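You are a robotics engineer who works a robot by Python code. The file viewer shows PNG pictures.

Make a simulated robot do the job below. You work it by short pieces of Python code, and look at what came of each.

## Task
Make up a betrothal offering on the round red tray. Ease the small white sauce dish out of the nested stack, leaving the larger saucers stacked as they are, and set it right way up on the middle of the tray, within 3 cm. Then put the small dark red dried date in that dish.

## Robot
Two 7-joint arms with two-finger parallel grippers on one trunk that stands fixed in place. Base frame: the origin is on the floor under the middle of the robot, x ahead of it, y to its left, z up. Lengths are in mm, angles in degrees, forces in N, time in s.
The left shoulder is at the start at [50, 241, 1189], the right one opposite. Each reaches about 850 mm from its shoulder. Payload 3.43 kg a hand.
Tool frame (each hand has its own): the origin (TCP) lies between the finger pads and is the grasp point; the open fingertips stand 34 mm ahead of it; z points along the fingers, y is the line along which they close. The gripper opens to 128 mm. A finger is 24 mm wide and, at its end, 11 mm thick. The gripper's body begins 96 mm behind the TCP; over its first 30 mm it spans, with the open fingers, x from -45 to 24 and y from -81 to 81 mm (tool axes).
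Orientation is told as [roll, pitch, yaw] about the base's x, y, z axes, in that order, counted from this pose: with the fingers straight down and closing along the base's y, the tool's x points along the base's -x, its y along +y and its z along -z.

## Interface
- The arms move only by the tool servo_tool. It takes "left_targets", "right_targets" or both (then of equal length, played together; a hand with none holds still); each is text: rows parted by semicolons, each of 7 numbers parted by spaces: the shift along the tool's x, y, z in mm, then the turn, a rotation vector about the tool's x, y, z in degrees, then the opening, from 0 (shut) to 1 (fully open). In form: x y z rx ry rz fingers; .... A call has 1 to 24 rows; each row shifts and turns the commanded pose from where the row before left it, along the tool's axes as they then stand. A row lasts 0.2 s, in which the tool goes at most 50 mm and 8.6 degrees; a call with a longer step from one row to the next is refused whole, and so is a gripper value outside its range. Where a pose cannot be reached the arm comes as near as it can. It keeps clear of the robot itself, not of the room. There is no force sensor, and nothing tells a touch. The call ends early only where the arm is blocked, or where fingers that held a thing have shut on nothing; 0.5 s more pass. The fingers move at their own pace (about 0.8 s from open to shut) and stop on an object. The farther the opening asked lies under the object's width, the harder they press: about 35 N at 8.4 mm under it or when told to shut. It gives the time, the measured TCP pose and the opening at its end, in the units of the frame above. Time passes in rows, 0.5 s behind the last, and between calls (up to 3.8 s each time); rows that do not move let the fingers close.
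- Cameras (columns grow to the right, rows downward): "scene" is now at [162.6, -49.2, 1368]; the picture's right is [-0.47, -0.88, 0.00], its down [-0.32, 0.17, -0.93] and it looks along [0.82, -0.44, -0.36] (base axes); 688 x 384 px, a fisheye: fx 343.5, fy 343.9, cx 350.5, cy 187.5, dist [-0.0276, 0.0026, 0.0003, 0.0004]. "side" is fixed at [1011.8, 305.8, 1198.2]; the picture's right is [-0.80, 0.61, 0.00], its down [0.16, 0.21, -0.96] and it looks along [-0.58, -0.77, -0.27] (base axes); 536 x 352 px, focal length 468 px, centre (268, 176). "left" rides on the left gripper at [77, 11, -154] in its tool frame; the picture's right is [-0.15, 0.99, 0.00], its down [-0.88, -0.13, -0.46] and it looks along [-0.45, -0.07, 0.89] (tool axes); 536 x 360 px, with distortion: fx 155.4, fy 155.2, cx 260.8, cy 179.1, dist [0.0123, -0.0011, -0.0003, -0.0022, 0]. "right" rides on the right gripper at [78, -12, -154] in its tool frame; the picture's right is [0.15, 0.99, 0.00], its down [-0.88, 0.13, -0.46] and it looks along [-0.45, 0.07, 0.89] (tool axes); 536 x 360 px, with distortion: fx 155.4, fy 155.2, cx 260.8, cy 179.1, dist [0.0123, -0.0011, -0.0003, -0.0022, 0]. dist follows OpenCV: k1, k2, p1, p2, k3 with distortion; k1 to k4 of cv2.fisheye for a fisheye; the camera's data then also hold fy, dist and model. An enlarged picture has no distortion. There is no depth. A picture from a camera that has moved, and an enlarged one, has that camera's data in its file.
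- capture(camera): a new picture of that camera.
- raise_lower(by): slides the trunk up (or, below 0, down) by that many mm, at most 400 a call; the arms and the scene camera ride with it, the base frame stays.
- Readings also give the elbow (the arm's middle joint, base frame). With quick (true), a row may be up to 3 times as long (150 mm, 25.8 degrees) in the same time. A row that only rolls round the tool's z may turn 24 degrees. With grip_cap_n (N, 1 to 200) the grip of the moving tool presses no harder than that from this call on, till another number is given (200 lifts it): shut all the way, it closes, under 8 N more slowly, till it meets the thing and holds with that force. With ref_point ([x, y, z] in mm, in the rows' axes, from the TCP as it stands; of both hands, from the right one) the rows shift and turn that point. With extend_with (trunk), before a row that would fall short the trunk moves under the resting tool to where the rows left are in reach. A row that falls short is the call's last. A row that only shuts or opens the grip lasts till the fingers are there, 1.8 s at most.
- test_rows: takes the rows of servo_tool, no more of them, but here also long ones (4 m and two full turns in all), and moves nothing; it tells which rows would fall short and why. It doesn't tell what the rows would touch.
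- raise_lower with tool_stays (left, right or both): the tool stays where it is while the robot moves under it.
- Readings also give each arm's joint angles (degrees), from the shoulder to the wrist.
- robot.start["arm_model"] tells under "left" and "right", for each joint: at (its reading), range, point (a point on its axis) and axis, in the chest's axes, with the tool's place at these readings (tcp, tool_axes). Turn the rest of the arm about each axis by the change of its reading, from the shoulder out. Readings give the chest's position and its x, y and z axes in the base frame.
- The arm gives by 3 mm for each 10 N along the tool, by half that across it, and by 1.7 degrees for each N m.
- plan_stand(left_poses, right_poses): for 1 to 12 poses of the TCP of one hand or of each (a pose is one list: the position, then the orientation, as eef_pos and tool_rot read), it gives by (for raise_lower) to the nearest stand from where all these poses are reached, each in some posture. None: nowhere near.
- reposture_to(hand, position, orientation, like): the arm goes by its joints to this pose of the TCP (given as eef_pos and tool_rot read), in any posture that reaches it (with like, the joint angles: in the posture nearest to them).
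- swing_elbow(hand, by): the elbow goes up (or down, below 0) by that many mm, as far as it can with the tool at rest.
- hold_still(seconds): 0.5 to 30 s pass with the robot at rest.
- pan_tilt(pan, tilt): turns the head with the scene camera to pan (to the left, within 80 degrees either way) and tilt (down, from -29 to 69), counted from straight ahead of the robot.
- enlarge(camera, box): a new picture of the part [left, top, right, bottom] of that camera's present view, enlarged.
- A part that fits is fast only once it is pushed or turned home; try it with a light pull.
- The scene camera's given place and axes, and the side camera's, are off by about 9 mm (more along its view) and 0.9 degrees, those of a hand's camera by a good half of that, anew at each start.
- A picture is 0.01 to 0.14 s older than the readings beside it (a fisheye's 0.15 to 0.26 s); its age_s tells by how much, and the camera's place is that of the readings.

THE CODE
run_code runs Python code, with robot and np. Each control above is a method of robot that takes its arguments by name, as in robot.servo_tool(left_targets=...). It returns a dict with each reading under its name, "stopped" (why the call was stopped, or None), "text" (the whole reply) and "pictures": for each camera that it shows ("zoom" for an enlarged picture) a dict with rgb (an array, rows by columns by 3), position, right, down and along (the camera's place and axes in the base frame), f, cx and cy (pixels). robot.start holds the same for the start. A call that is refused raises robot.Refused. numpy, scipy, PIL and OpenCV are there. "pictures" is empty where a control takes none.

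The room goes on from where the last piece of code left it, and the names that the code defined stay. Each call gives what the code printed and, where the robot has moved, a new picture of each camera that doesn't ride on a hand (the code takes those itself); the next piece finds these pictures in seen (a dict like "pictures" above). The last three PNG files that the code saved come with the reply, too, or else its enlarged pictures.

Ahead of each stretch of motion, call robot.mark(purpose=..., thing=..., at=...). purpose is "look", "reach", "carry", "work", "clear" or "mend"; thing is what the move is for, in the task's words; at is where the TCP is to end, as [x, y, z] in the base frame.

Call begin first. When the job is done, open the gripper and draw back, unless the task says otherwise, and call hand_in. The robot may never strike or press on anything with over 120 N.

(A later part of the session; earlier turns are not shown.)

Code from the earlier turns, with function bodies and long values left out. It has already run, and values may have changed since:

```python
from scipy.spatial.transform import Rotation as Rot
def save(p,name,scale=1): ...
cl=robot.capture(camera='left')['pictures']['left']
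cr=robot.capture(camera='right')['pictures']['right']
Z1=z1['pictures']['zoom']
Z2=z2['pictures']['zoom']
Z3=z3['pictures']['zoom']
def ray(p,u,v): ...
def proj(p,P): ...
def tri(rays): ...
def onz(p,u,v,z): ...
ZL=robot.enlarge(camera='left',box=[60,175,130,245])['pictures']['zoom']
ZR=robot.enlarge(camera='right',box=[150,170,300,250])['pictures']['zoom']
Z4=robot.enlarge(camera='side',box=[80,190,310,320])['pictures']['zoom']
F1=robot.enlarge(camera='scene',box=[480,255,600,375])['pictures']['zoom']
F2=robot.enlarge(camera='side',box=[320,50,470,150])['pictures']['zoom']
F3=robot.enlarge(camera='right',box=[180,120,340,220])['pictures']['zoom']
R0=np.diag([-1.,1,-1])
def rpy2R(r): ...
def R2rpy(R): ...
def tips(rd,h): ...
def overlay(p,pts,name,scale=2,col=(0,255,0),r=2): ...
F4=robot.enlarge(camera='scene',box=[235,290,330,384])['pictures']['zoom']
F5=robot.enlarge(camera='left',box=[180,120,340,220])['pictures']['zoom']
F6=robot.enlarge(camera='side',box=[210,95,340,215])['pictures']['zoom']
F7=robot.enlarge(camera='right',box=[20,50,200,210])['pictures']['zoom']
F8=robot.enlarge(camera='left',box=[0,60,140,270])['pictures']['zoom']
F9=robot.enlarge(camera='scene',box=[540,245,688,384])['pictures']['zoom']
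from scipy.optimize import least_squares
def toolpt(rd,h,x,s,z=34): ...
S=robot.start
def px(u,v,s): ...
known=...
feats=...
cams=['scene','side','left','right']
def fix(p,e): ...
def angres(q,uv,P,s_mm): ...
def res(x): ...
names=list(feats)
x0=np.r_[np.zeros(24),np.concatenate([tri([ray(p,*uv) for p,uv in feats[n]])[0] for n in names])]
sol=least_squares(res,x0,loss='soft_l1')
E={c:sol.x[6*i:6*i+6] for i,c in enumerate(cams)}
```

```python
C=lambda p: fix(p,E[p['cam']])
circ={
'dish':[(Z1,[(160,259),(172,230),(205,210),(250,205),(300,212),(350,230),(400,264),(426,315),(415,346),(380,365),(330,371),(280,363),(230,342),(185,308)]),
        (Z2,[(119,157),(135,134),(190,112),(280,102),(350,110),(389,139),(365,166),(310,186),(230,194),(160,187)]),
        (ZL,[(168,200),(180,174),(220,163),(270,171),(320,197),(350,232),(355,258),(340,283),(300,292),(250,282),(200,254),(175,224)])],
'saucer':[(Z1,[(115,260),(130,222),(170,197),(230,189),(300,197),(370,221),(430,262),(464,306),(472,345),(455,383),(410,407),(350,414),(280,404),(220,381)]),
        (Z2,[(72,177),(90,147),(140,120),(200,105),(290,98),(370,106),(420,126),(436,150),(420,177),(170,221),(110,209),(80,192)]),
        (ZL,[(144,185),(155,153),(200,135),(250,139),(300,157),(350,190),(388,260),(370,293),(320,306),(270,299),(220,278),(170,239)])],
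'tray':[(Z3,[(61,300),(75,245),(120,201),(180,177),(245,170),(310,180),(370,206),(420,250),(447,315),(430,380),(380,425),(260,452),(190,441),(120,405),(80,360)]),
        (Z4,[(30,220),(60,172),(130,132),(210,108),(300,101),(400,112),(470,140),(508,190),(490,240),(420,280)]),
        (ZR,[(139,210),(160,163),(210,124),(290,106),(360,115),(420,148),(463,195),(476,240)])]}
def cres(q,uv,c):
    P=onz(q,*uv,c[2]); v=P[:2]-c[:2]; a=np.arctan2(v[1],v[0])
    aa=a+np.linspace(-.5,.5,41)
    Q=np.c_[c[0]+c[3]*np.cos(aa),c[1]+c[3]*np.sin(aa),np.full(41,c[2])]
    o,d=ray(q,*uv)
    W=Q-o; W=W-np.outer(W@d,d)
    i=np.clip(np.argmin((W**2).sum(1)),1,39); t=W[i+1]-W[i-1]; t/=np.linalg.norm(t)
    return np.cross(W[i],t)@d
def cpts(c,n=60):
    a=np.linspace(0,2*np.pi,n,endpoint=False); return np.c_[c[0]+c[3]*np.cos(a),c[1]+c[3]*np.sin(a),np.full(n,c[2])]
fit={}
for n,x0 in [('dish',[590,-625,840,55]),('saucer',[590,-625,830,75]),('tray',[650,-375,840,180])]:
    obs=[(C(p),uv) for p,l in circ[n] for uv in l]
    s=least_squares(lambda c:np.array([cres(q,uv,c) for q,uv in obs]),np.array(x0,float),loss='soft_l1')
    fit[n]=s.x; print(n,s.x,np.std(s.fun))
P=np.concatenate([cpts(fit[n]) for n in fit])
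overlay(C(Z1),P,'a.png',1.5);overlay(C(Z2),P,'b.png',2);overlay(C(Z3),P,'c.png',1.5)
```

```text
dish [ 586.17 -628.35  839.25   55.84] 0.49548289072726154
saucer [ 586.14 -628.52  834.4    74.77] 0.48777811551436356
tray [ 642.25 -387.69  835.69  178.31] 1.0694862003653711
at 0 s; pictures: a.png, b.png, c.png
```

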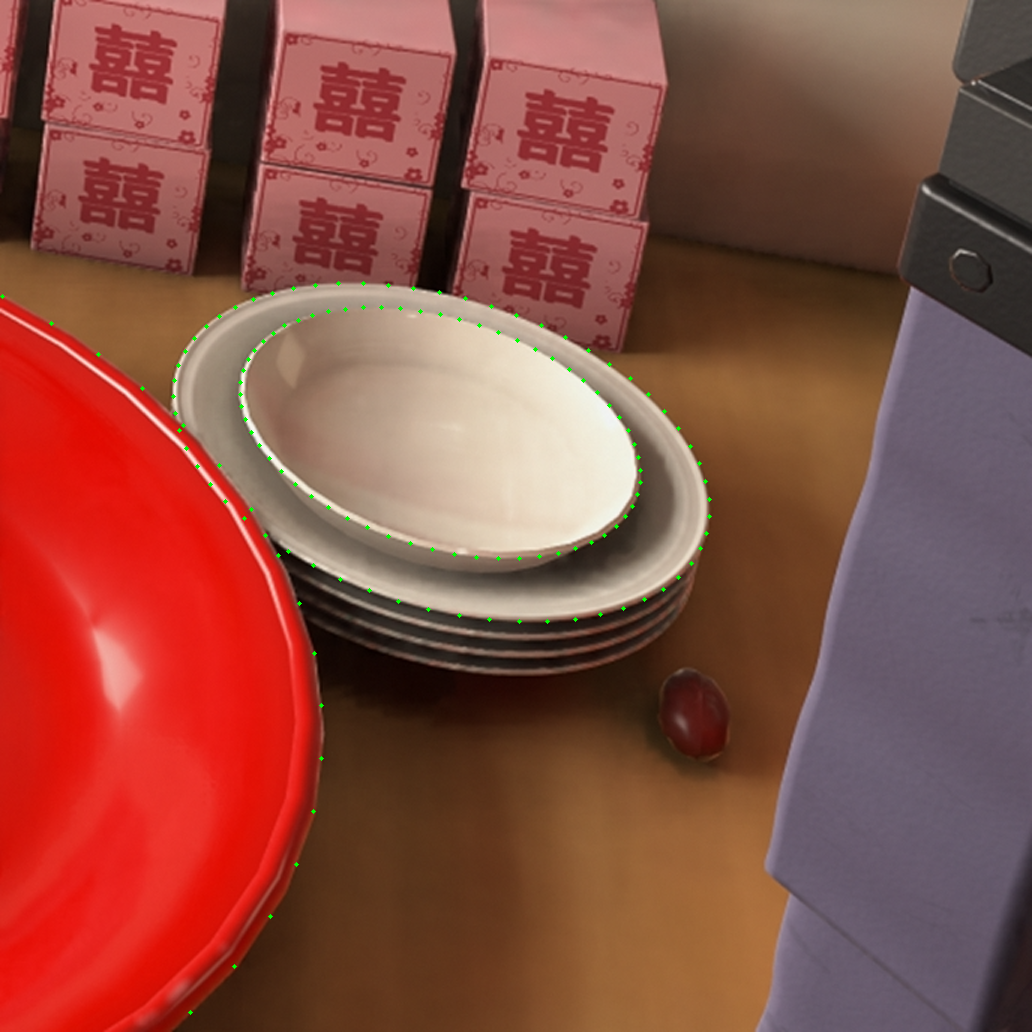

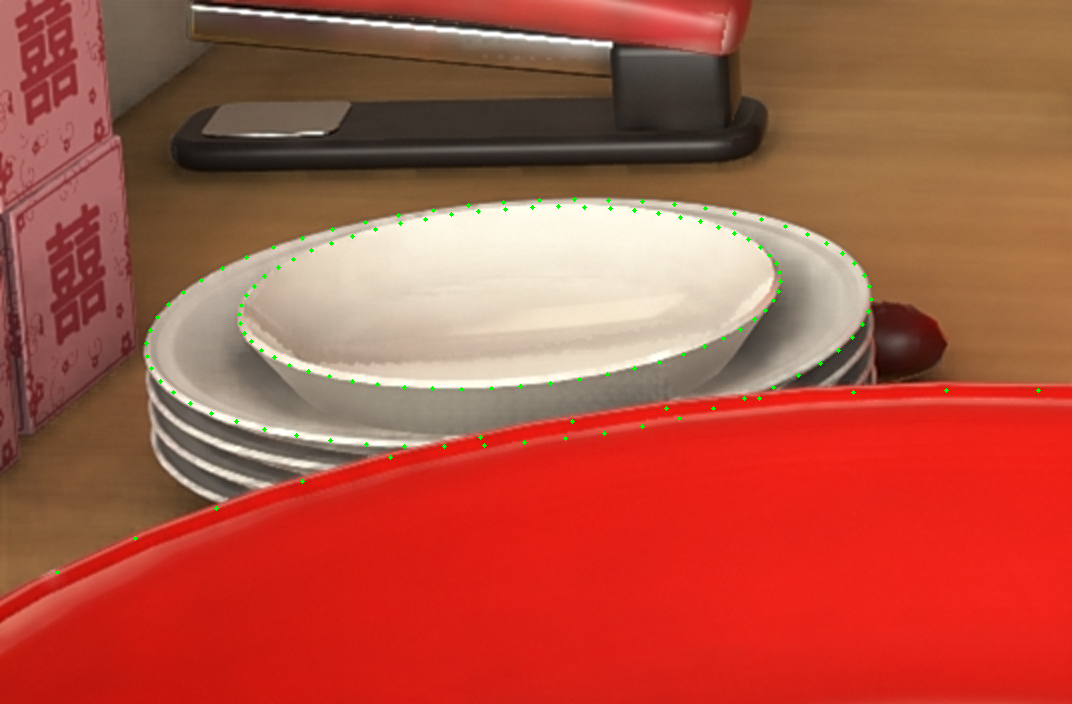

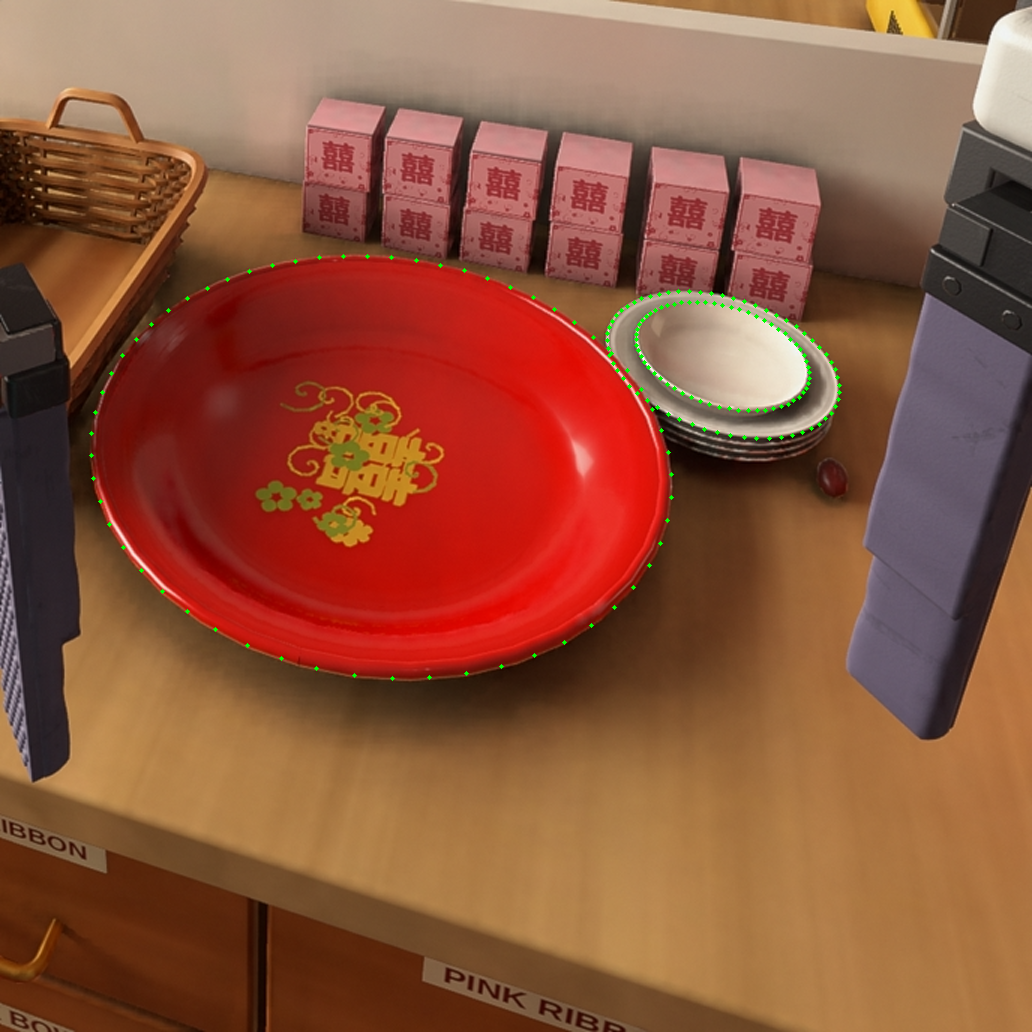

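```python
from scipy.spatial.transform import Slerp
def ori(yaw,tilt,roll=0):
    return Rot.from_euler('z',yaw,degrees=True).as_matrix()@Rot.from_euler('y',-tilt,degrees=True).as_matrix()@R0@Rot.from_euler('z',roll,degrees=True).as_matrix()
def rows_from(P,R,poses):
    out=[]
    for Q,Rn,g in poses:
        d=R.T@(Q-P); rv=Rot.from_matrix(R.T@Rn).as_rotvec(degrees=True)
        out.append(' '.join('%.3f'%v for v in [*d,*rv])+' %.4f'%g); P,R=Q,Rn
    return '; '.join(out)
def bez(ctrl,Ra,Rb,ga,gb,n,rspan=(0,1),gspan=(0,1)):
    from math import comb
    ctrl=np.array(ctrl,float);m=len(ctrl)-1
    t=np.linspace(0,1,400); B=sum(comb(m,i)*((1-t)**(m-i)*t**i)[:,None]*ctrl[i] for i in range(m+1))
    L=np.r_[0,np.cumsum(np.linalg.norm(np.diff(B,axis=0),axis=1))];L/=L[-1]
    sl=Slerp([0,1],Rot.from_matrix([Ra,Rb]));out=[]
    for k in range(1,n+1):
        u=k/n; s=u*u*(3-2*u)
        Q=np.array([np.interp(s,L,B[:,j]) for j in range(3)])
        f=lambda sp: float(np.clip((s-sp[0])/(sp[1]-sp[0]),0,1))
        out.append((Q,sl(f(rspan)).as_matrix(),ga+(gb-ga)*f(gspan)))
    return out
cmdP=np.array(S['right_eef_pos'],float);cmdR=rpy2R(S['right_tool_rot'])
D=fit['dish']
def grasp_tcp(R,c,zc,xoff=8):
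    # pad point (xoff,0,~29) over the dish centre; lowest corner at zc
    P=np.r_[c[:2],0]-R@[xoff,0,29]; P[2]=zc-(R@[12,0,34])[2]; return P
for tilt in (14,16,18,20,22,25):
    Rg=ori(-36,tilt); Pg=grasp_tcp(Rg,D,833)
    ps=bez([cmdP,Pg+[-60,45,200],Pg+[0,0,60],Pg],cmdR,Rg,1,1,20)
    r=robot.test_rows(right_targets=rows_from(cmdP,cmdR,ps))
    W=Pg-Rg[:,2]*236
    print(tilt,Pg,np.linalg.norm(W-[50,-241,1189]),r['text'])
    print('   ',robot.plan_stand(right_poses=[[*Pg,*R2rpy(Rg)]])['text'])
a=onz(C(Z1),*px(683,672,1.5),807);b=onz(C(Z1),*px(708,758,1.5),807);print(a,b,a-b)
```

```text
14 [ 586.77 -628.78  868.89] 611.9223204993556 right hand would fall short: row 16, 17, 18, 19 (row 16: joint 1, 7 at its end (1 is at the shoulder); short by 24.0 mm and 2.0 degrees; another posture of the arm reaches the last pose; with extend_with the robot looks for a place from which the rows are in reach)
    by: None
16 [ 585.92 -628.17  868.99] 603.3281770143884 right hand would fall short: row 16, 17, 18, 19 (row 16: joint 1, 7 at its end (1 is at the shoulder); short by 11.0 mm and 1.0 degrees; another posture of the arm reaches the last pose; with extend_with the robot looks for a place from which the rows are in reach)
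    by: None
18 [ 585.07 -627.55  869.04] 594.8831346740869 right hand would fall short: row 17, 18, 19 (row 17: joint 1, 7 at its end (1 is at the shoulder); short by 24.0 mm and 2.0 degrees; another posture of the arm reaches the last pose; with extend_with the robot looks for a place from which the rows are in reach)
    by: None
20 [ 584.23 -626.93  869.05] 586.6040974642236 right hand would fall short: row 17, 18, 19 (row 17: joint 1, 7 at its end (1 is at the shoulder); short by 12.0 mm and 1.0 degrees; another posture of the arm reaches the last pose; with extend_with the robot looks for a place from which the rows are in reach)
    by: -100.0
22 [ 583.38 -626.32  869.02] 578.5084743482284 right hand would fall short: row 18, 19 (row 18: joint 1, 7 at its end (1 is at the shoulder); short by 19.0 mm and 1.0 degrees; another posture of the arm reaches the last pose; with extend_with the robot looks for a place from which the rows are in reach)
    by: -100.0
25 [ 582.12 -625.4   868.89] 566.7481842000032 right hand would fall short: row 18, 19 (row 18: joint 1 at its end (1 is at the shoulder); short by 7.0 mm and 1.0 degrees; another posture of the arm reaches the last pose; with extend_with the robot looks for a place from which the rows are in reach)
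    by: -100.0
[ 505.26 -643.98  807.  ] [ 480.89 -623.64  807.  ] [ 24.37 -20.33   0.  ]
at 0 s; pictures: scene, side
```

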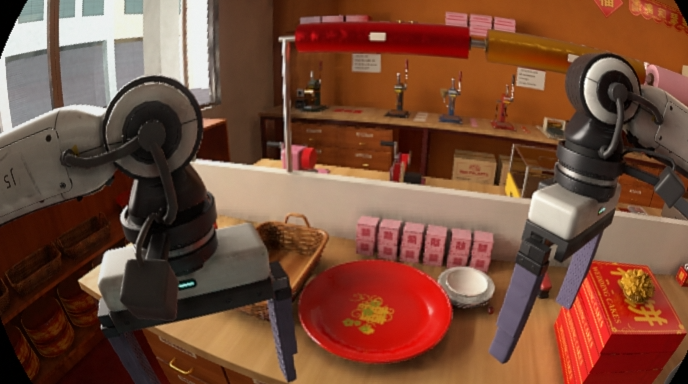

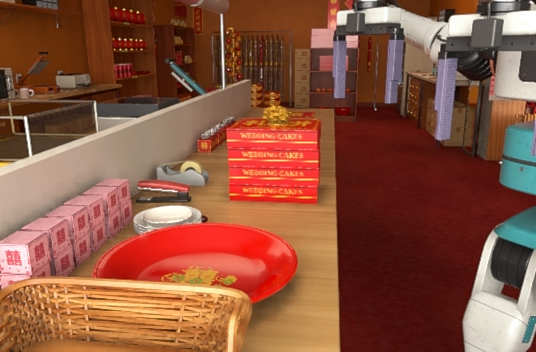

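```python
AM=S['arm_model']['right']
chest=np.array(S['chest position'])
def fk(q,ch=chest):
    Rt=np.eye(3);t=np.zeros(3);pts=[]
    for i in range(7):
        a=np.array(AM['axis'][i]);a=a/np.linalg.norm(a);p=np.array(AM['point'][i])
        pts.append(Rt@p+t+ch)
        Ri=Rot.from_rotvec(a*np.radians(q[i]-AM['at'][i])).as_matrix()
        t=t+Rt@(p-Ri@p);Rt=Rt@Ri
    return Rt@np.array(AM['tcp'])+t+ch,Rt@np.array(AM['tool_axes']).T,np.array(pts)
lo,hi=np.array(AM['range']).T
def ik(P,R,q0,w=0.02):
    def f(q):
        p,r,_=fk(q); return np.r_[p-P,5*Rot.from_matrix(r@R.T).as_rotvec(degrees=True),w*(q-q0)]
    s=least_squares(f,np.clip(q0,lo+1,hi-1),bounds=(lo,hi)); return s.x,np.linalg.norm(s.fun[:6])
q0=np.array(S['right_joint angles'])
def grasp_tcp(R,c,zc,xoff=-7):
    P=np.r_[c[:2],0]-R@[xoff,0,29]; P[2]=zc-(R@[-12,0,34])[2]; return P
Rg=ori(-36,20,180);Pg=grasp_tcp(Rg,D,833)
Ppre=Pg+[-12,9,80]
print(Pg,R2rpy(Rg))
for g in ([70,50,-60,35,-90,70,0],[70,50,60,35,-90,70,0],[55,40,-20,35,-140,70,0],[85,50,-90,35,-90,70,0],[100,45,-120,35,-50,70,0],[70,50,-10,35,-55,70,0]):
    q,e=ik(Ppre,Rg,np.array(g,float)); q2,e2=ik(Pg,Rg,q)
    print(q,round(e,2),fk(q)[2][3],'|',q2,round(e2,2))
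    for s in (.2,.4,.6,.8):
        p,r,pts=fk(q0+(q-q0)*s); print('     ',p.round(),r[:,2],pts[3].round())
```

```text
[ 583.47 -626.38  869.05] [  0.  20. 144.]
[  74.96   60.85  -66.15   53.57 -111.3    76.33   27.52] 0.01 [ 213.68 -502.58 1153.3 ] | [  68.49   54.23  -66.49   40.91 -110.09   65.81   22.71] 0.01
      [ 346. -408. 1128.] [ 0.19  0.17 -0.97] [  43. -547. 1238.]
      [ 420. -472. 1092.] [ 0.31  0.22 -0.93] [  71. -551. 1194.]
      [ 482. -526. 1034.] [ 0.35  0.16 -0.92] [ 113. -544. 1163.]
      [ 532. -571.  976.] [ 0.33  0.03 -0.94] [ 163. -527. 1149.]
[  54.74   43.38   -5.42   53.58 -154.04   92.55   12.64] 0.01 [ 246.87 -452.3  1074.26] | [  53.41   40.22   -6.29   40.91 -155.05   79.     10.07] 0.01
      [ 365. -427. 1160.] [ 0.33  0.07 -0.94] [  53. -549. 1225.]
      [ 442. -518. 1157.] [ 0.52  0.03 -0.86] [  90. -548. 1167.]
      [ 497. -594. 1109.] [ 0.55 -0.05 -0.84] [ 138. -531. 1120.]
      [ 539. -629. 1030.] [ 0.45 -0.13 -0.88] [ 192. -498. 1089.]
[  56.34   48.77  -17.72   53.58 -142.89   89.57   17.48] 0.01 [ 234.74 -469.9  1088.89] | [  54.67   44.4   -18.86   40.91 -144.2    76.77   13.97] 0.01
      [ 360. -423. 1151.] [ 0.29  0.09 -0.95] [  51. -549. 1230.]
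      [ 436. -506. 1140.] [ 0.46  0.07 -0.89] [  84. -549. 1176.]
      [ 494. -576. 1091.] [ 0.49 -0.   -0.87] [ 129. -536. 1132.]
      [ 539. -614. 1019.] [ 0.42 -0.09 -0.9 ] [ 181. -509. 1102.]
[ 88.41  62.14 -91.23  53.57 -98.69  69.81  29.35] 0.01 [ 212.8  -505.47 1183.88] | [ 78.44  55.39 -90.63  40.91 -94.81  59.92  24.17] 0.01
      [ 341. -401. 1118.] [ 0.15  0.22 -0.96] [  41. -547. 1237.]
      [ 415. -453. 1072.] [ 0.26  0.3  -0.92] [  70. -551. 1194.]
      [ 479. -498. 1007.] [ 0.3   0.25 -0.92] [ 114. -544. 1169.]
      [ 531. -547.  953.] [ 0.29  0.09 -0.95] [ 165. -528. 1165.]
[ 110.24   57.46 -134.4    53.56  -74.28   57.59   28.51] 0.02 [ 222.92 -494.4  1237.52] | [  93.89   51.98 -130.01   40.91  -66.91   49.99   22.22] 0.01
      [ 334. -379. 1099.] [ 0.09  0.34 -0.94] [  41. -549. 1230.]
      [ 410. -401. 1034.] [ 0.15  0.49 -0.86] [  80. -550. 1186.]
      [ 476. -423.  956.] [ 0.18  0.45 -0.87] [ 133. -540. 1171.]
      [ 529. -486.  905.] [ 0.2   0.22 -0.95] [ 186. -520. 1189.]
[  66.39   58.04  -48.28   53.58 -121.23   81.12   25.11] 0.01 [ 217.62 -495.86 1130.22] | [  62.15   51.82  -49.07   40.91 -121.55   70.     20.52] 0.01
      [ 350. -413. 1135.] [ 0.22  0.14 -0.97] [  45. -548. 1237.]
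      [ 425. -483. 1108.] [ 0.35  0.16 -0.92] [  75. -550. 1190.]
      [ 486. -544. 1053.] [ 0.39  0.1  -0.91] [ 116. -542. 1155.]
      [ 534. -586.  992.] [ 0.36 -0.02 -0.93] [ 166. -524. 1134.]
at 0 s; pictures: none, as the robot has not moved
```

```python
Ppre=Pg+[-6,4,70]
q,e=ik(Ppre,Rg,np.array([75,60,-70,50,-110,75,27.]));print(q,e)
robot.mark(purpose='reach',thing='small white sauce dish',at=[float(v) for v in Pg])
rd=robot.reposture_to(hand='right',position=[float(v) for v in Ppre],orientation=[float(v) for v in R2rpy(Rg)],like=[float(v) for v in q])
print(rd['text'],Ppre)
cmdP,cmdR=Ppre.copy(),Rg.copy()
def cap(c):
    p=robot.capture(camera=c)['pictures'][c];p['cam']=c;return p
def zoom(c,b):
    p=robot.enlarge(camera=c,box=[int(v) for v in b])['pictures']['zoom'];p['cam']=c;return p
rd1=rd
H1=cap('right')
overlay(C(H1),np.concatenate([cpts(fit[n]) for n in fit]+[tips(rd,'right')]),'a.png',2,r=1)
```

```text
[  76.13   59.19  -69.2    49.48 -109.68   73.97   25.85] 0.00047558660395322723
t: 3.7
left_eef_pos: [371.4, -27.7, 1102.2]
left_tool_rot: [0.0, 0.1, 0.1]
left_finger_gap: 128.3
left_joint angles: [110.8, 8.8, -85.5, 94.1, -68.8, 95.8, -92.7]
left_elbow: [336.4, 269.3, 1300.7]
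right_eef_pos: [577.0, -623.1, 938.2]
right_tool_rot: [-0.2, 19.9, 144.0]
right_finger_gap: 128.1
right_joint angles: [75.5, 59.1, -67.8, 49.5, -110.3, 74.3, 25.7]
right_elbow: [222.0, -497.3, 1151.1]
trunk travel left (down, up): [-360.0, 41.0]
chest position: [0.2, 0.3, 1188.9]
chest axes: [[1.0, 0.0001, 0.0002], [-0.0001, 1.0, 0.0001], [-0.0002, -0.0001, 1.0]]
head pan, tilt: [-28.0, 21.4] [ 577.47 -622.38  939.05]
at 4 s; pictures: scene, side, a.png
```

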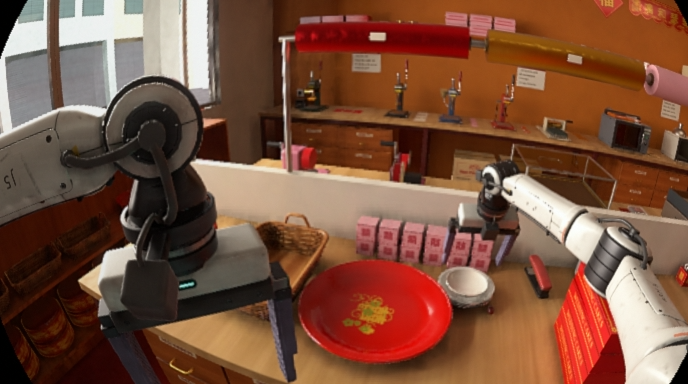

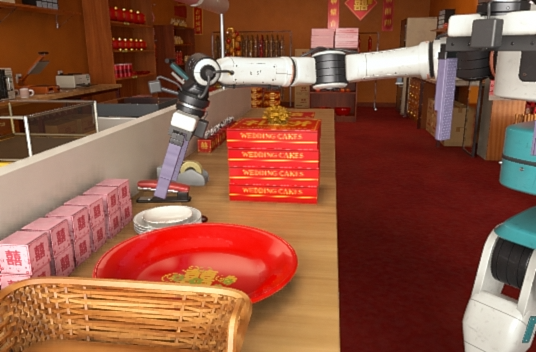

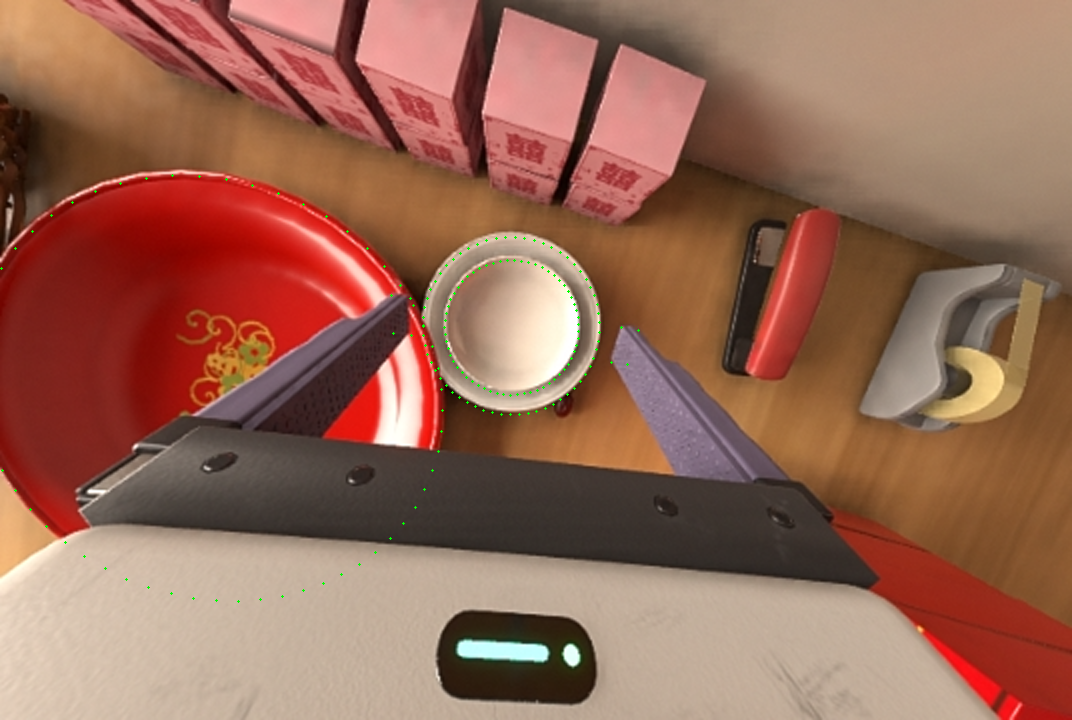

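```python
G1=zoom('right',[190,110,330,215]);G2=zoom('side',[120,180,215,243]);G3=zoom('scene',[425,225,525,325])
PP=np.concatenate([cpts(fit[n]) for n in fit]+[tips(rd,'right')])
overlay(C(G1),PP,'a.png',2,r=1);overlay(C(G2),PP,'b.png',2,r=1);overlay(C(G3),PP,'c.png',1.5,r=1)
```

```text
at 4 s; pictures: a.png, b.png, c.png
```

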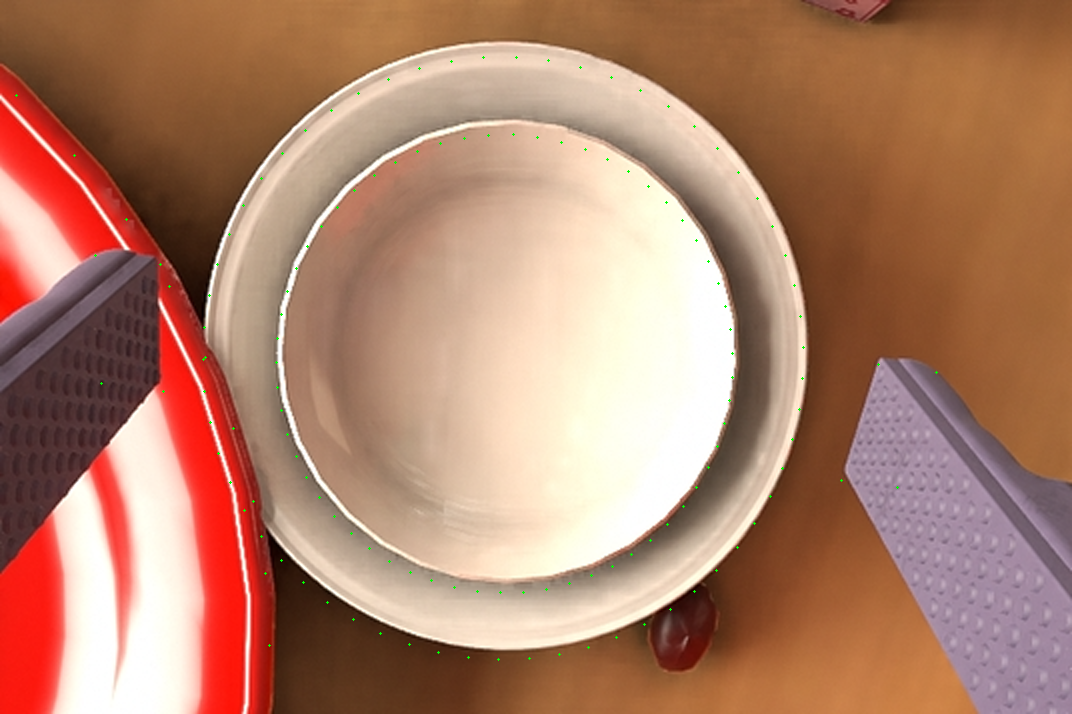

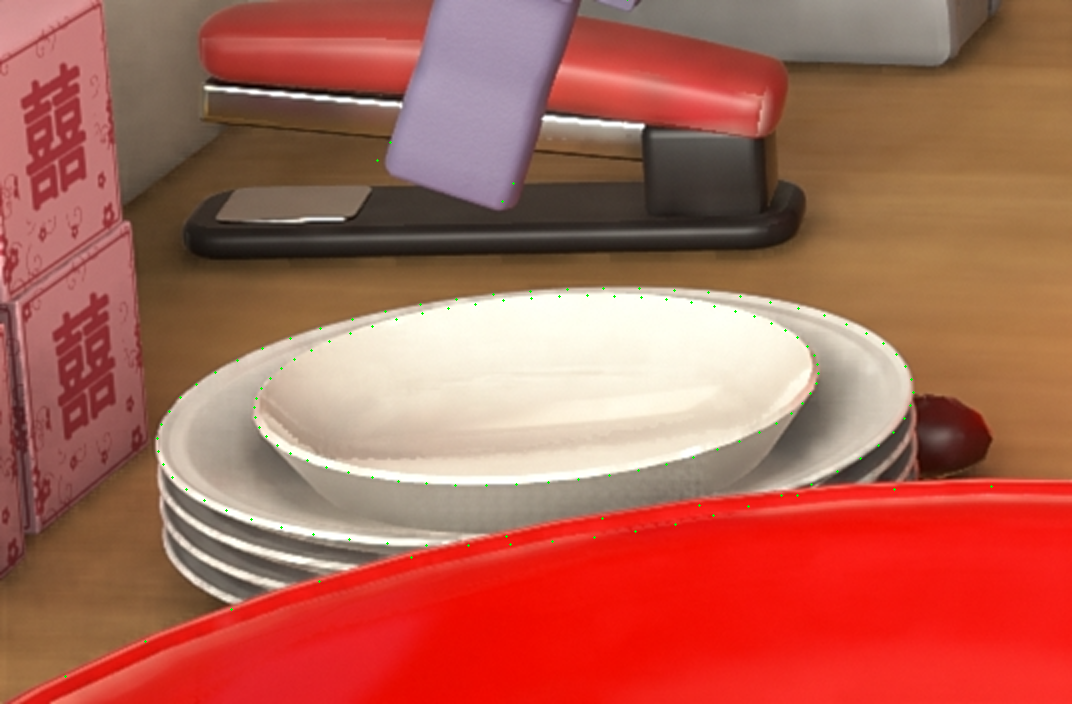

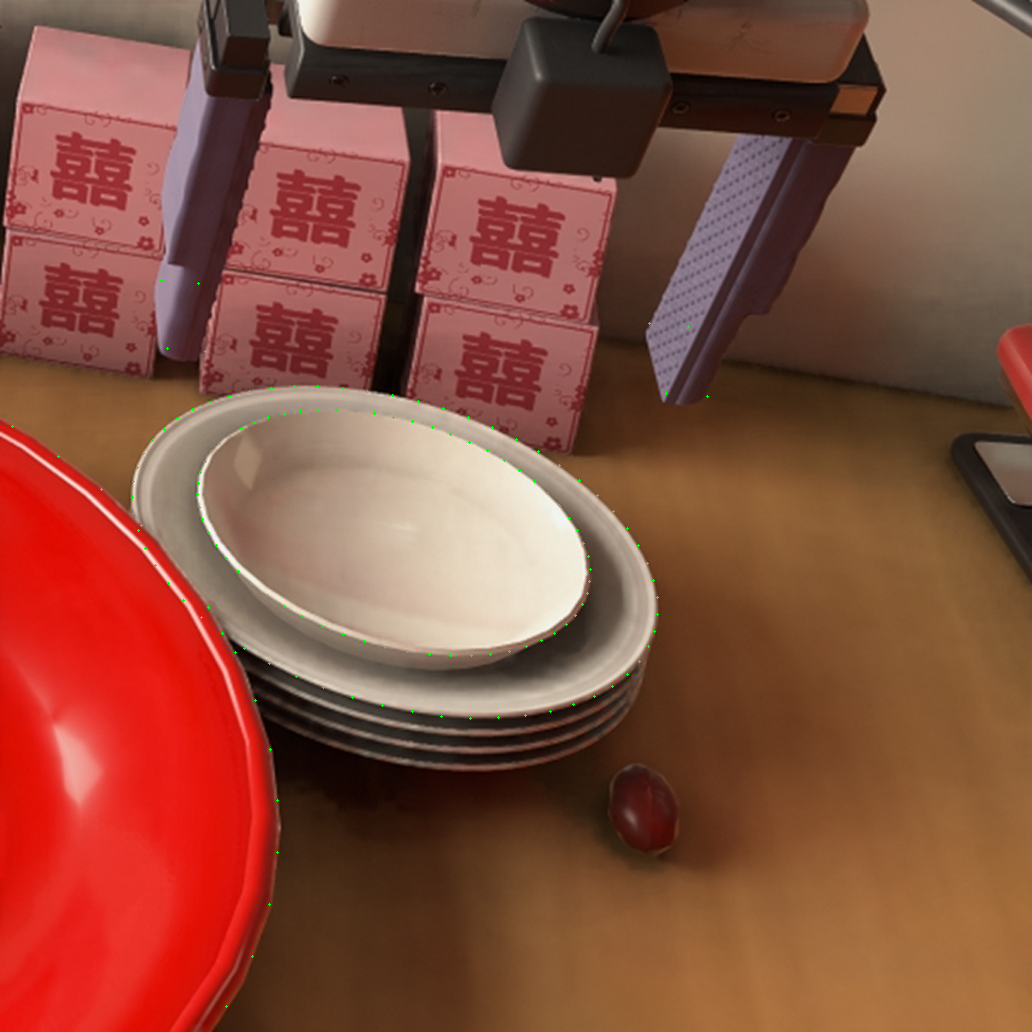

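```python
K=[(F1,px(497,353,1.5),S,'right',-1,-1),(F1,px(607,422,1.5),S,'right',1,-1),(F1,px(243,676,1.5),S,'right',1,1),
(F4,px(579,951,1.5),S,'left',1,-1),
(F2,px(128,338,2),S,'right',-1,-1),(F2,px(182,334,2),S,'right',1,-1),(F2,px(466,375,2),S,'right',-1,1),(F2,px(858,637,2),S,'left',-1,-1),(F2,px(921,625,2),S,'left',1,-1),
(F3,px(160,208,2),S,'right',1,-1),(F3,px(164,335,2),S,'right',-1,-1),(F3,px(877,309,2),S,'right',1,1),(F3,px(841,421,2),S,'right',-1,1),
(F5,px(209,307,2),S,'left',1,-1),(F5,px(242,414,2),S,'left',-1,-1),(F5,px(893,212,2),S,'left',1,1),(F5,px(890,331,2),S,'left',-1,1),
(G1,px(157,257,2),rd1,'right',1,-1),(G1,px(160,381,2),rd1,'right',-1,-1),(G1,px(881,359,2),rd1,'right',1,1),(G1,px(845,469,2),rd1,'right',-1,1),
(G3,px(646,334,1.5),rd1,'right',1,1),(G3,px(664,402,1.5),rd1,'right',-1,1),(G3,px(195,360,1.5),rd1,'right',-1,-1),
(G2,px(383,174,2),rd1,'right',1,-1.12),(G2,px(513,214,2),rd1,'right',-1,-1.12)]
circ['dish'].append((G1,[px(*v,2) for v in [(278,345),(292,266),(340,191),(420,138),(510,120),(600,138),(680,197),(725,275),(738,350),(720,440),(670,520),(590,568),(510,582),(420,565),(340,510),(292,430)]]))
circ['saucer'].append((G1,[px(*v,2) for v in [(205,325),(230,215),(300,122),(400,62),(505,41),(620,66),(720,132),(785,230),(808,345),(785,465),(730,555),(620,628),(505,650),(400,632),(310,580)]]))
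circ['tray'].append((H1,[px(*v,2) for v in [(20,238),(80,192),(185,170),(280,189),(360,240),(415,310),(444,420)]]))
feats['date']=[(Z1,(462,476)),(ZL,(215,89)),(G1,px(683,627,2)),(G3,px(644,809,1.5))]
feats['pk']=[(G1,px(863,22,2)),(G3,px(573,454,1.5))]
feats['f0']=[(Z3,(232,304)),(Z4,(271,236)),(H1,px(234,384,2))]
names=list(feats);cn=['dish','saucer','tray']
def cres_v(o,d,c):
    P=o+d*((c[2]-o[2])/d[:,2])[:,None]; a=np.arctan2(P[:,1]-c[1],P[:,0]-c[0])
    for _ in range(6):
        Q=np.c_[c[0]+c[3]*np.cos(a),c[1]+c[3]*np.sin(a),np.full(len(a),c[2])]
        t=c[3]*np.c_[-np.sin(a),np.cos(a),0*a]
        W=Q-o;W=W-d*(W*d).sum(1)[:,None];t=t-d*(t*d).sum(1)[:,None]
        a=a-0.7*(W*t).sum(1)/(t*t).sum(1)
    return (np.cross(W,t/np.linalg.norm(t,axis=1)[:,None])*d).sum(1)
def camdir(p,uv):
    q=dict(p);q['right'],q['down'],q['along']=np.eye(3);return ray(q,*uv)[1]
def bundle():
    global E,FT,fit,FG
    names=list(feats)
    pics={}
    def reg(p): pics[id(p)]=p; return id(p)
    Kc=[(reg(p),camdir(p,uv),np.array(r[h+'_eef_pos']),rpy2R(r[h+'_tool_rot']),r[h+'_finger_gap']/2,sx,sy) for p,uv,r,h,sx,sy in K]
    Fc=[[(reg(p),camdir(p,uv)) for p,uv in feats[n]] for n in names]
    Cc=[[(reg(p),np.array([camdir(p,uv) for uv in l])) for p,l in circ[n]] for n in cn]
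    def res(x):
        E={c:x[6*i:6*i+6] for i,c in enumerate(cams)};fg=x[24:27];r=[fg/np.array([.7,.5,1.])]
        for c in cams: r.append(E[c]/((1 if c in('scene','side') else .6)*np.array([7,7,14,.7,.7,.7])))
        M={}
        for k,p in pics.items():
            q=fix(p,E[p['cam']]);M[k]=(q['position'],np.array([q['right'],q['down'],q['along']]))
        def ar(k,dc,P,s):
            o,Rm=M[k];v=P-o;L=np.linalg.norm(v);return (dc@Rm-v/L)/np.hypot(.001,s/L)
        for k,dc,P,R,g,sx,sy in Kc: r.append(ar(k,dc,P+R@[sx*(12+fg[0]),sy*(g+fg[1]),34+fg[2]],.6))
        for i,l in enumerate(Cc):
            for k,dc in l:
                o,Rm=M[k];r.append(cres_v(o,dc@Rm,x[27+4*i:31+4*i])/(.7 if i<2 else 2.5))
        for i,l in enumerate(Fc):
            for k,dc in l: r.append(ar(k,dc,x[39+3*i:42+3*i],1.))
        return np.concatenate(r)
    x0=np.r_[np.concatenate([E[c] for c in cams]),0,0,0,np.concatenate([fit[n] for n in cn]),np.concatenate([tri([ray(C(p),*uv) for p,uv in feats[n]])[0] for n in names])]
    s=least_squares(res,x0,loss='soft_l1',max_nfev=40);x=s.x
    E={c:x[6*i:6*i+6] for i,c in enumerate(cams)};FG=x[24:27];fit={n:x[27+4*i:31+4*i] for i,n in enumerate(cn)};FT={n:x[39+3*i:42+3*i] for i,n in enumerate(names)}
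    print(E,FG,fit,{k:FT[k] for k in FT if k[0]!='h'},np.std(s.fun),sep='\n');print(np.linalg.norm(s.fun[27:27+3*len(K)].reshape(-1,3),axis=1))
bundle()
PP=np.concatenate([cpts(fit[n]) for n in fit]+[tips(rd,'right')])
overlay(C(G1),PP,'a.png',2,r=1)
```

```text
{'scene': array([  4.87,   1.69, -12.96,  -0.96,   0.63,  -0.53]), 'side': array([-2.38, -8.07,  2.79,  0.05, -0.02,  0.31]), 'left': array([-3.45,  2.62,  0.24, -0.32,  0.41, -0.25]), 'right': array([ 6.44,  1.11, 10.38, -0.37, -0.21, -0.02])}
[-0.19  0.87 -0.21]
{'dish': array([ 587.33, -629.87,  842.16,   56.04]), 'saucer': array([ 587.23, -629.73,  837.5 ,   74.95]), 'tray': array([ 643.55, -388.57,  838.61,  178.51])}
{'ctr': array([ 188.78, -567.47,  997.83]), 'ctl': array([ 353.43, -741.25,  998.94]), 'cbr': array([ 185.3 , -568.34,  799.27]), 'cbl': array([ 351.83, -738.6 ,  799.74]), 'ctbr': array([  44.56, -703.75,  997.8 ]), 'ctbl': array([ 207.33, -881.06,  997.4 ]), 'date': array([ 495.23, -637.08,  807.63]), 'f0': array([ 657.26, -377.32,  804.43]), 'f1': array([ 651.41, -320.82,  800.46]), 'f2': array([ 635.16, -336.85,  805.55]), 'f3': array([ 612.14, -341.61,  804.41]), 'pk': array([ 620.89, -759.9 ,  799.36])}
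0.49347903233953333
[0.19 0.24 0.06 0.26 0.61 0.33 0.44 0.11 0.26 1.06 2.22 1.02 0.8  0.23 0.17 0.26 0.38 0.81 0.9  0.67 1.71 0.77 0.59 1.3  0.86 0.53]
at 4 s; pictures: a.png
```

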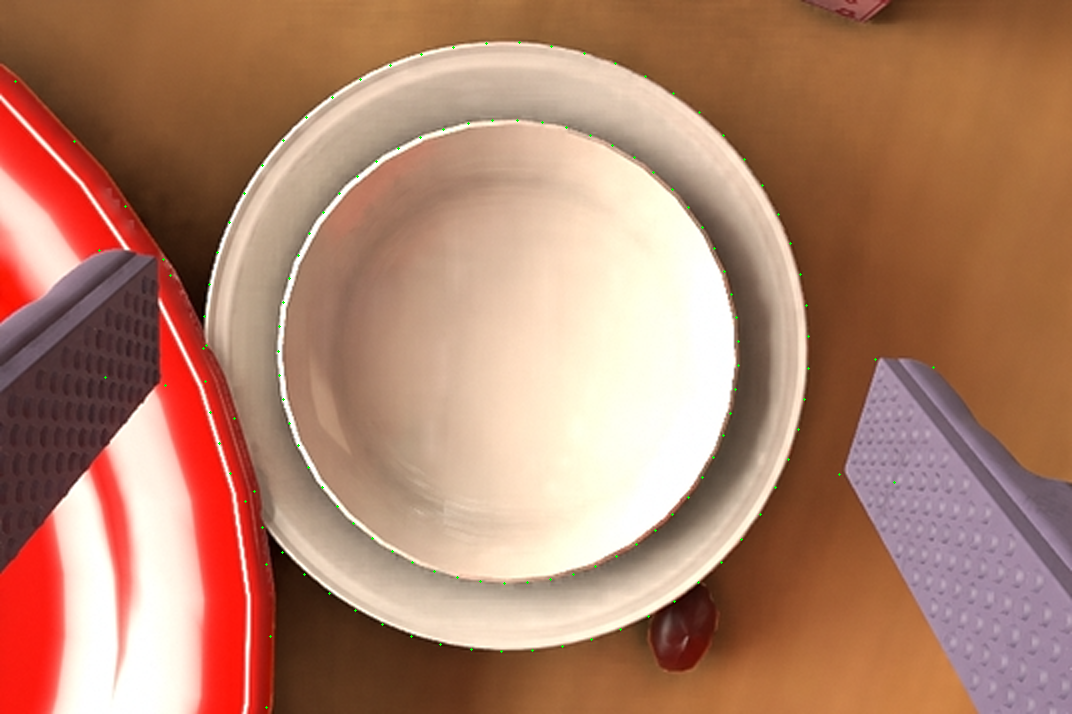

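```python
D=fit['dish']
Pg=grasp_tcp(Rg,D,835.5,-6);print(Pg)
gcur=1.0
def go(poses,**kw):
    global cmdP,cmdR,gcur,rd
    rd=robot.servo_tool(right_targets=rows_from(cmdP,cmdR,poses),**kw)
    cmdP,cmdR,gcur=poses[-1]
    print('stopped',rd['stopped'],'t',rd['t'],'pos',rd['right_eef_pos'],'cmd',cmdP,'rot',rd['right_tool_rot'],R2rpy(cmdR),'gap',rd['right_finger_gap'],'q',rd['right_joint angles'],'elbow',rd['right_elbow'],rd['chest position'])
    return rd
P1=Pg+[0,0,9]
ps=bez([cmdP,P1+[0,0,25],P1],cmdR,Rg,1,120/128,7)
print(robot.test_rows(right_targets=rows_from(cmdP,cmdR,ps+[(Pg,Rg,.9)]))['text'])
robot.mark(purpose='reach',thing='small white sauce dish',at=[float(v) for v in Pg])
rd2=go(ps)
def look3(b1,b2,b3,extra=None):
    a=zoom('right',b1);b=zoom('side',b2);c=zoom('scene',b3)
    PP=np.concatenate([cpts(fit[n]) for n in fit]+[tips(rd,'right')]+([extra] if extra is not None else []))
    overlay(C(a),PP,'a.png',2,r=1);overlay(C(b),PP,'b.png',2,r=1);overlay(C(c),PP,'c.png',1.5,r=1)
    return a,b,c
J1,J2,J3=look3([185,115,330,215],[120,180,215,243],[430,245,510,315])
```

```text
[ 583.87 -627.35  871.55]
every row is in reach
stopped None t 5.6 pos [584.5, -625.8, 881.0] cmd [ 583.87 -627.35  880.55] rot [-0.3, 19.9, 143.9] [  0.  20. 144.] gap 120.2 q [70.3, 54.8, -68.0, 41.8, -109.2, 66.9, 23.1] elbow [232.9, -482.6, 1128.0] [0.3, 0.4, 1188.9]
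at 6 s; pictures: scene, side, a.png, b.png, c.png
```

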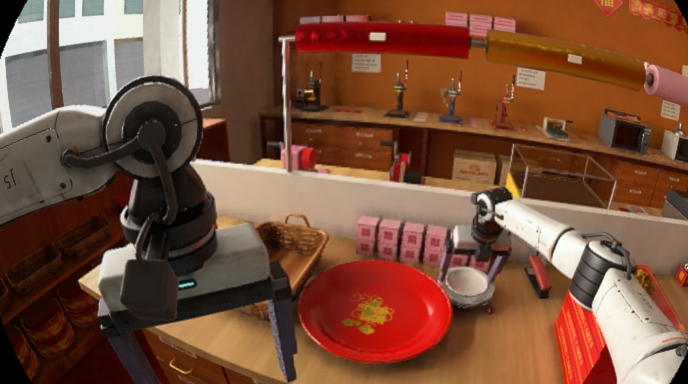

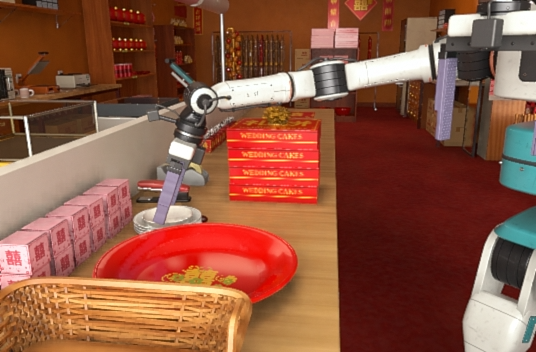

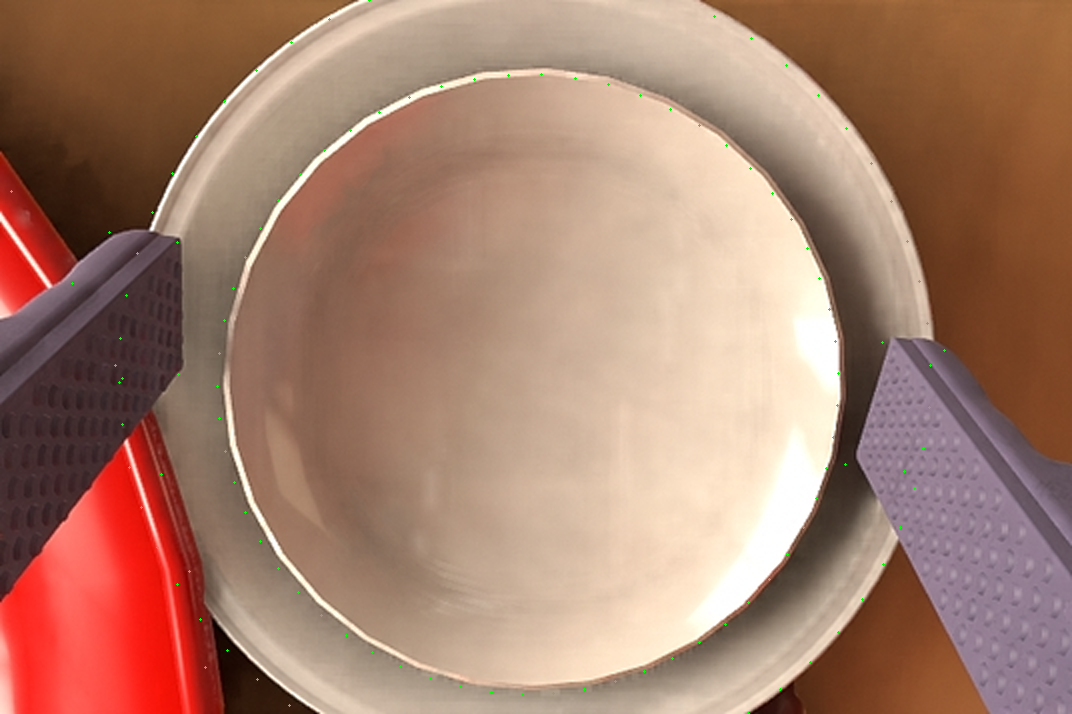

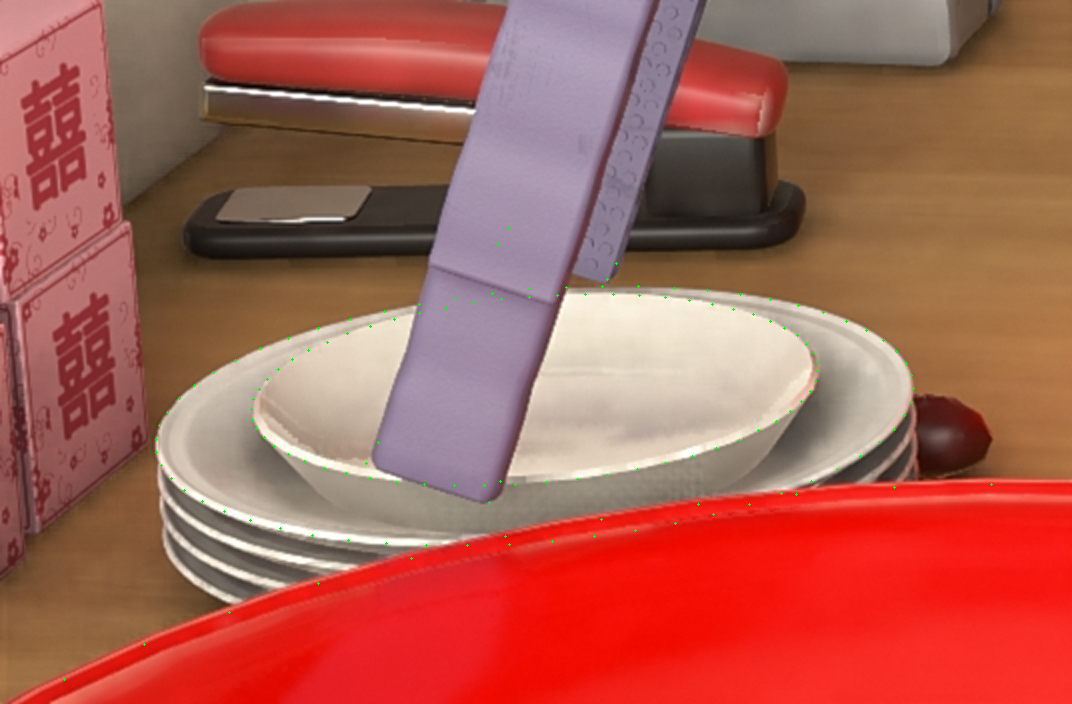

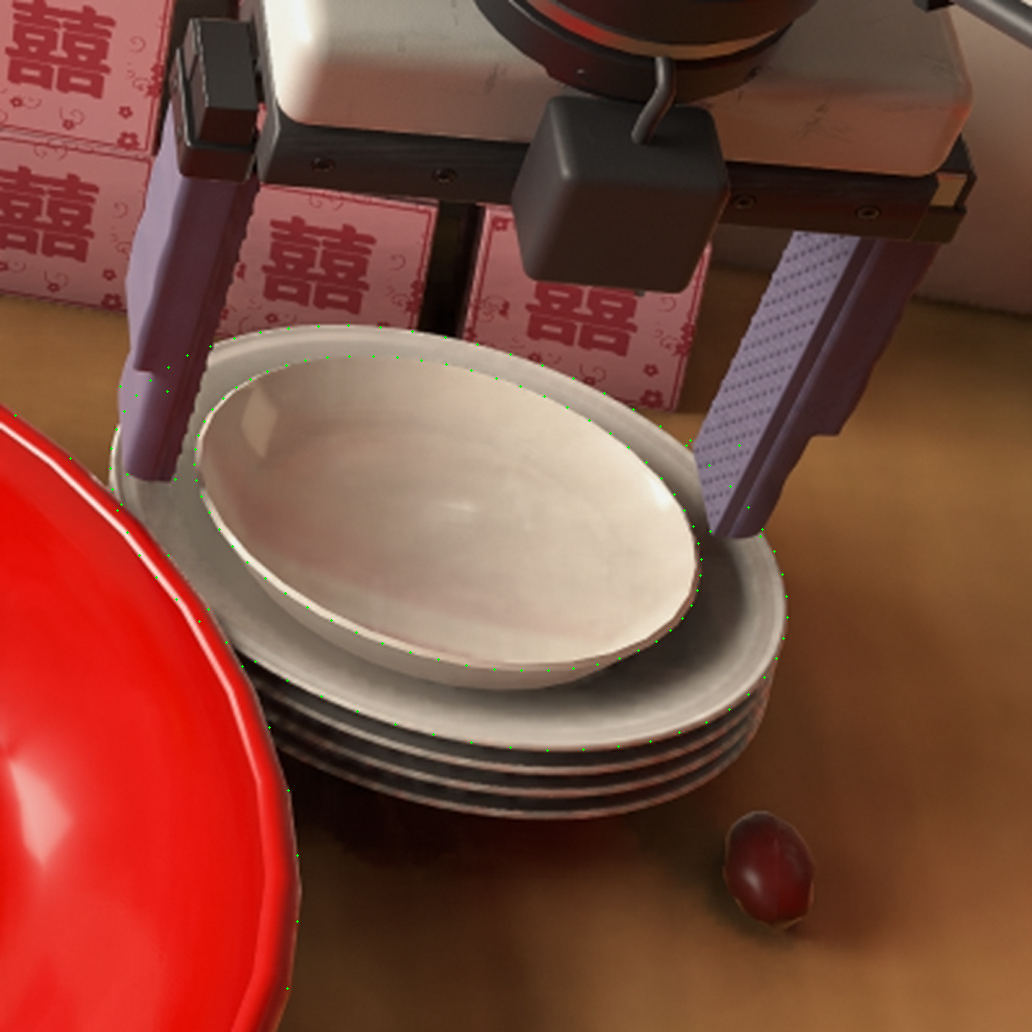

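```python
fwd=np.array([np.cos(np.radians(-36)),np.sin(np.radians(-36)),0])
corr=1.5*Rg[:,1]+1.5*fwd
Pg2=Pg+corr
ps=[(Pg2+[0,0,5.5],Rg,120/128),(Pg2+[0,0,2],Rg,116.5/128),(Pg2,Rg,116.5/128),(Pg2,Rg,0.0)]
robot.mark(purpose='reach',thing='small white sauce dish',at=[float(v) for v in Pg2])
rd3=go(ps,grip_cap_n=15)
J1,J2,J3=look3([185,115,330,215],[120,180,215,243],[430,245,510,315])
```

```text
stopped None t 7.1 pos [583.0, -629.2, 871.6] cmd [ 584.2  -629.45  871.55] rot [0.2, 19.9, 144.1] [  0.  20. 144.] gap 107.9 q [69.7, 54.0, -68.1, 40.0, -109.2, 65.8, 22.2] elbow [235.1, -483.5, 1127.7] [0.3, 0.4, 1188.9]
at 7 s; pictures: scene, side, a.png, b.png, c.png
```

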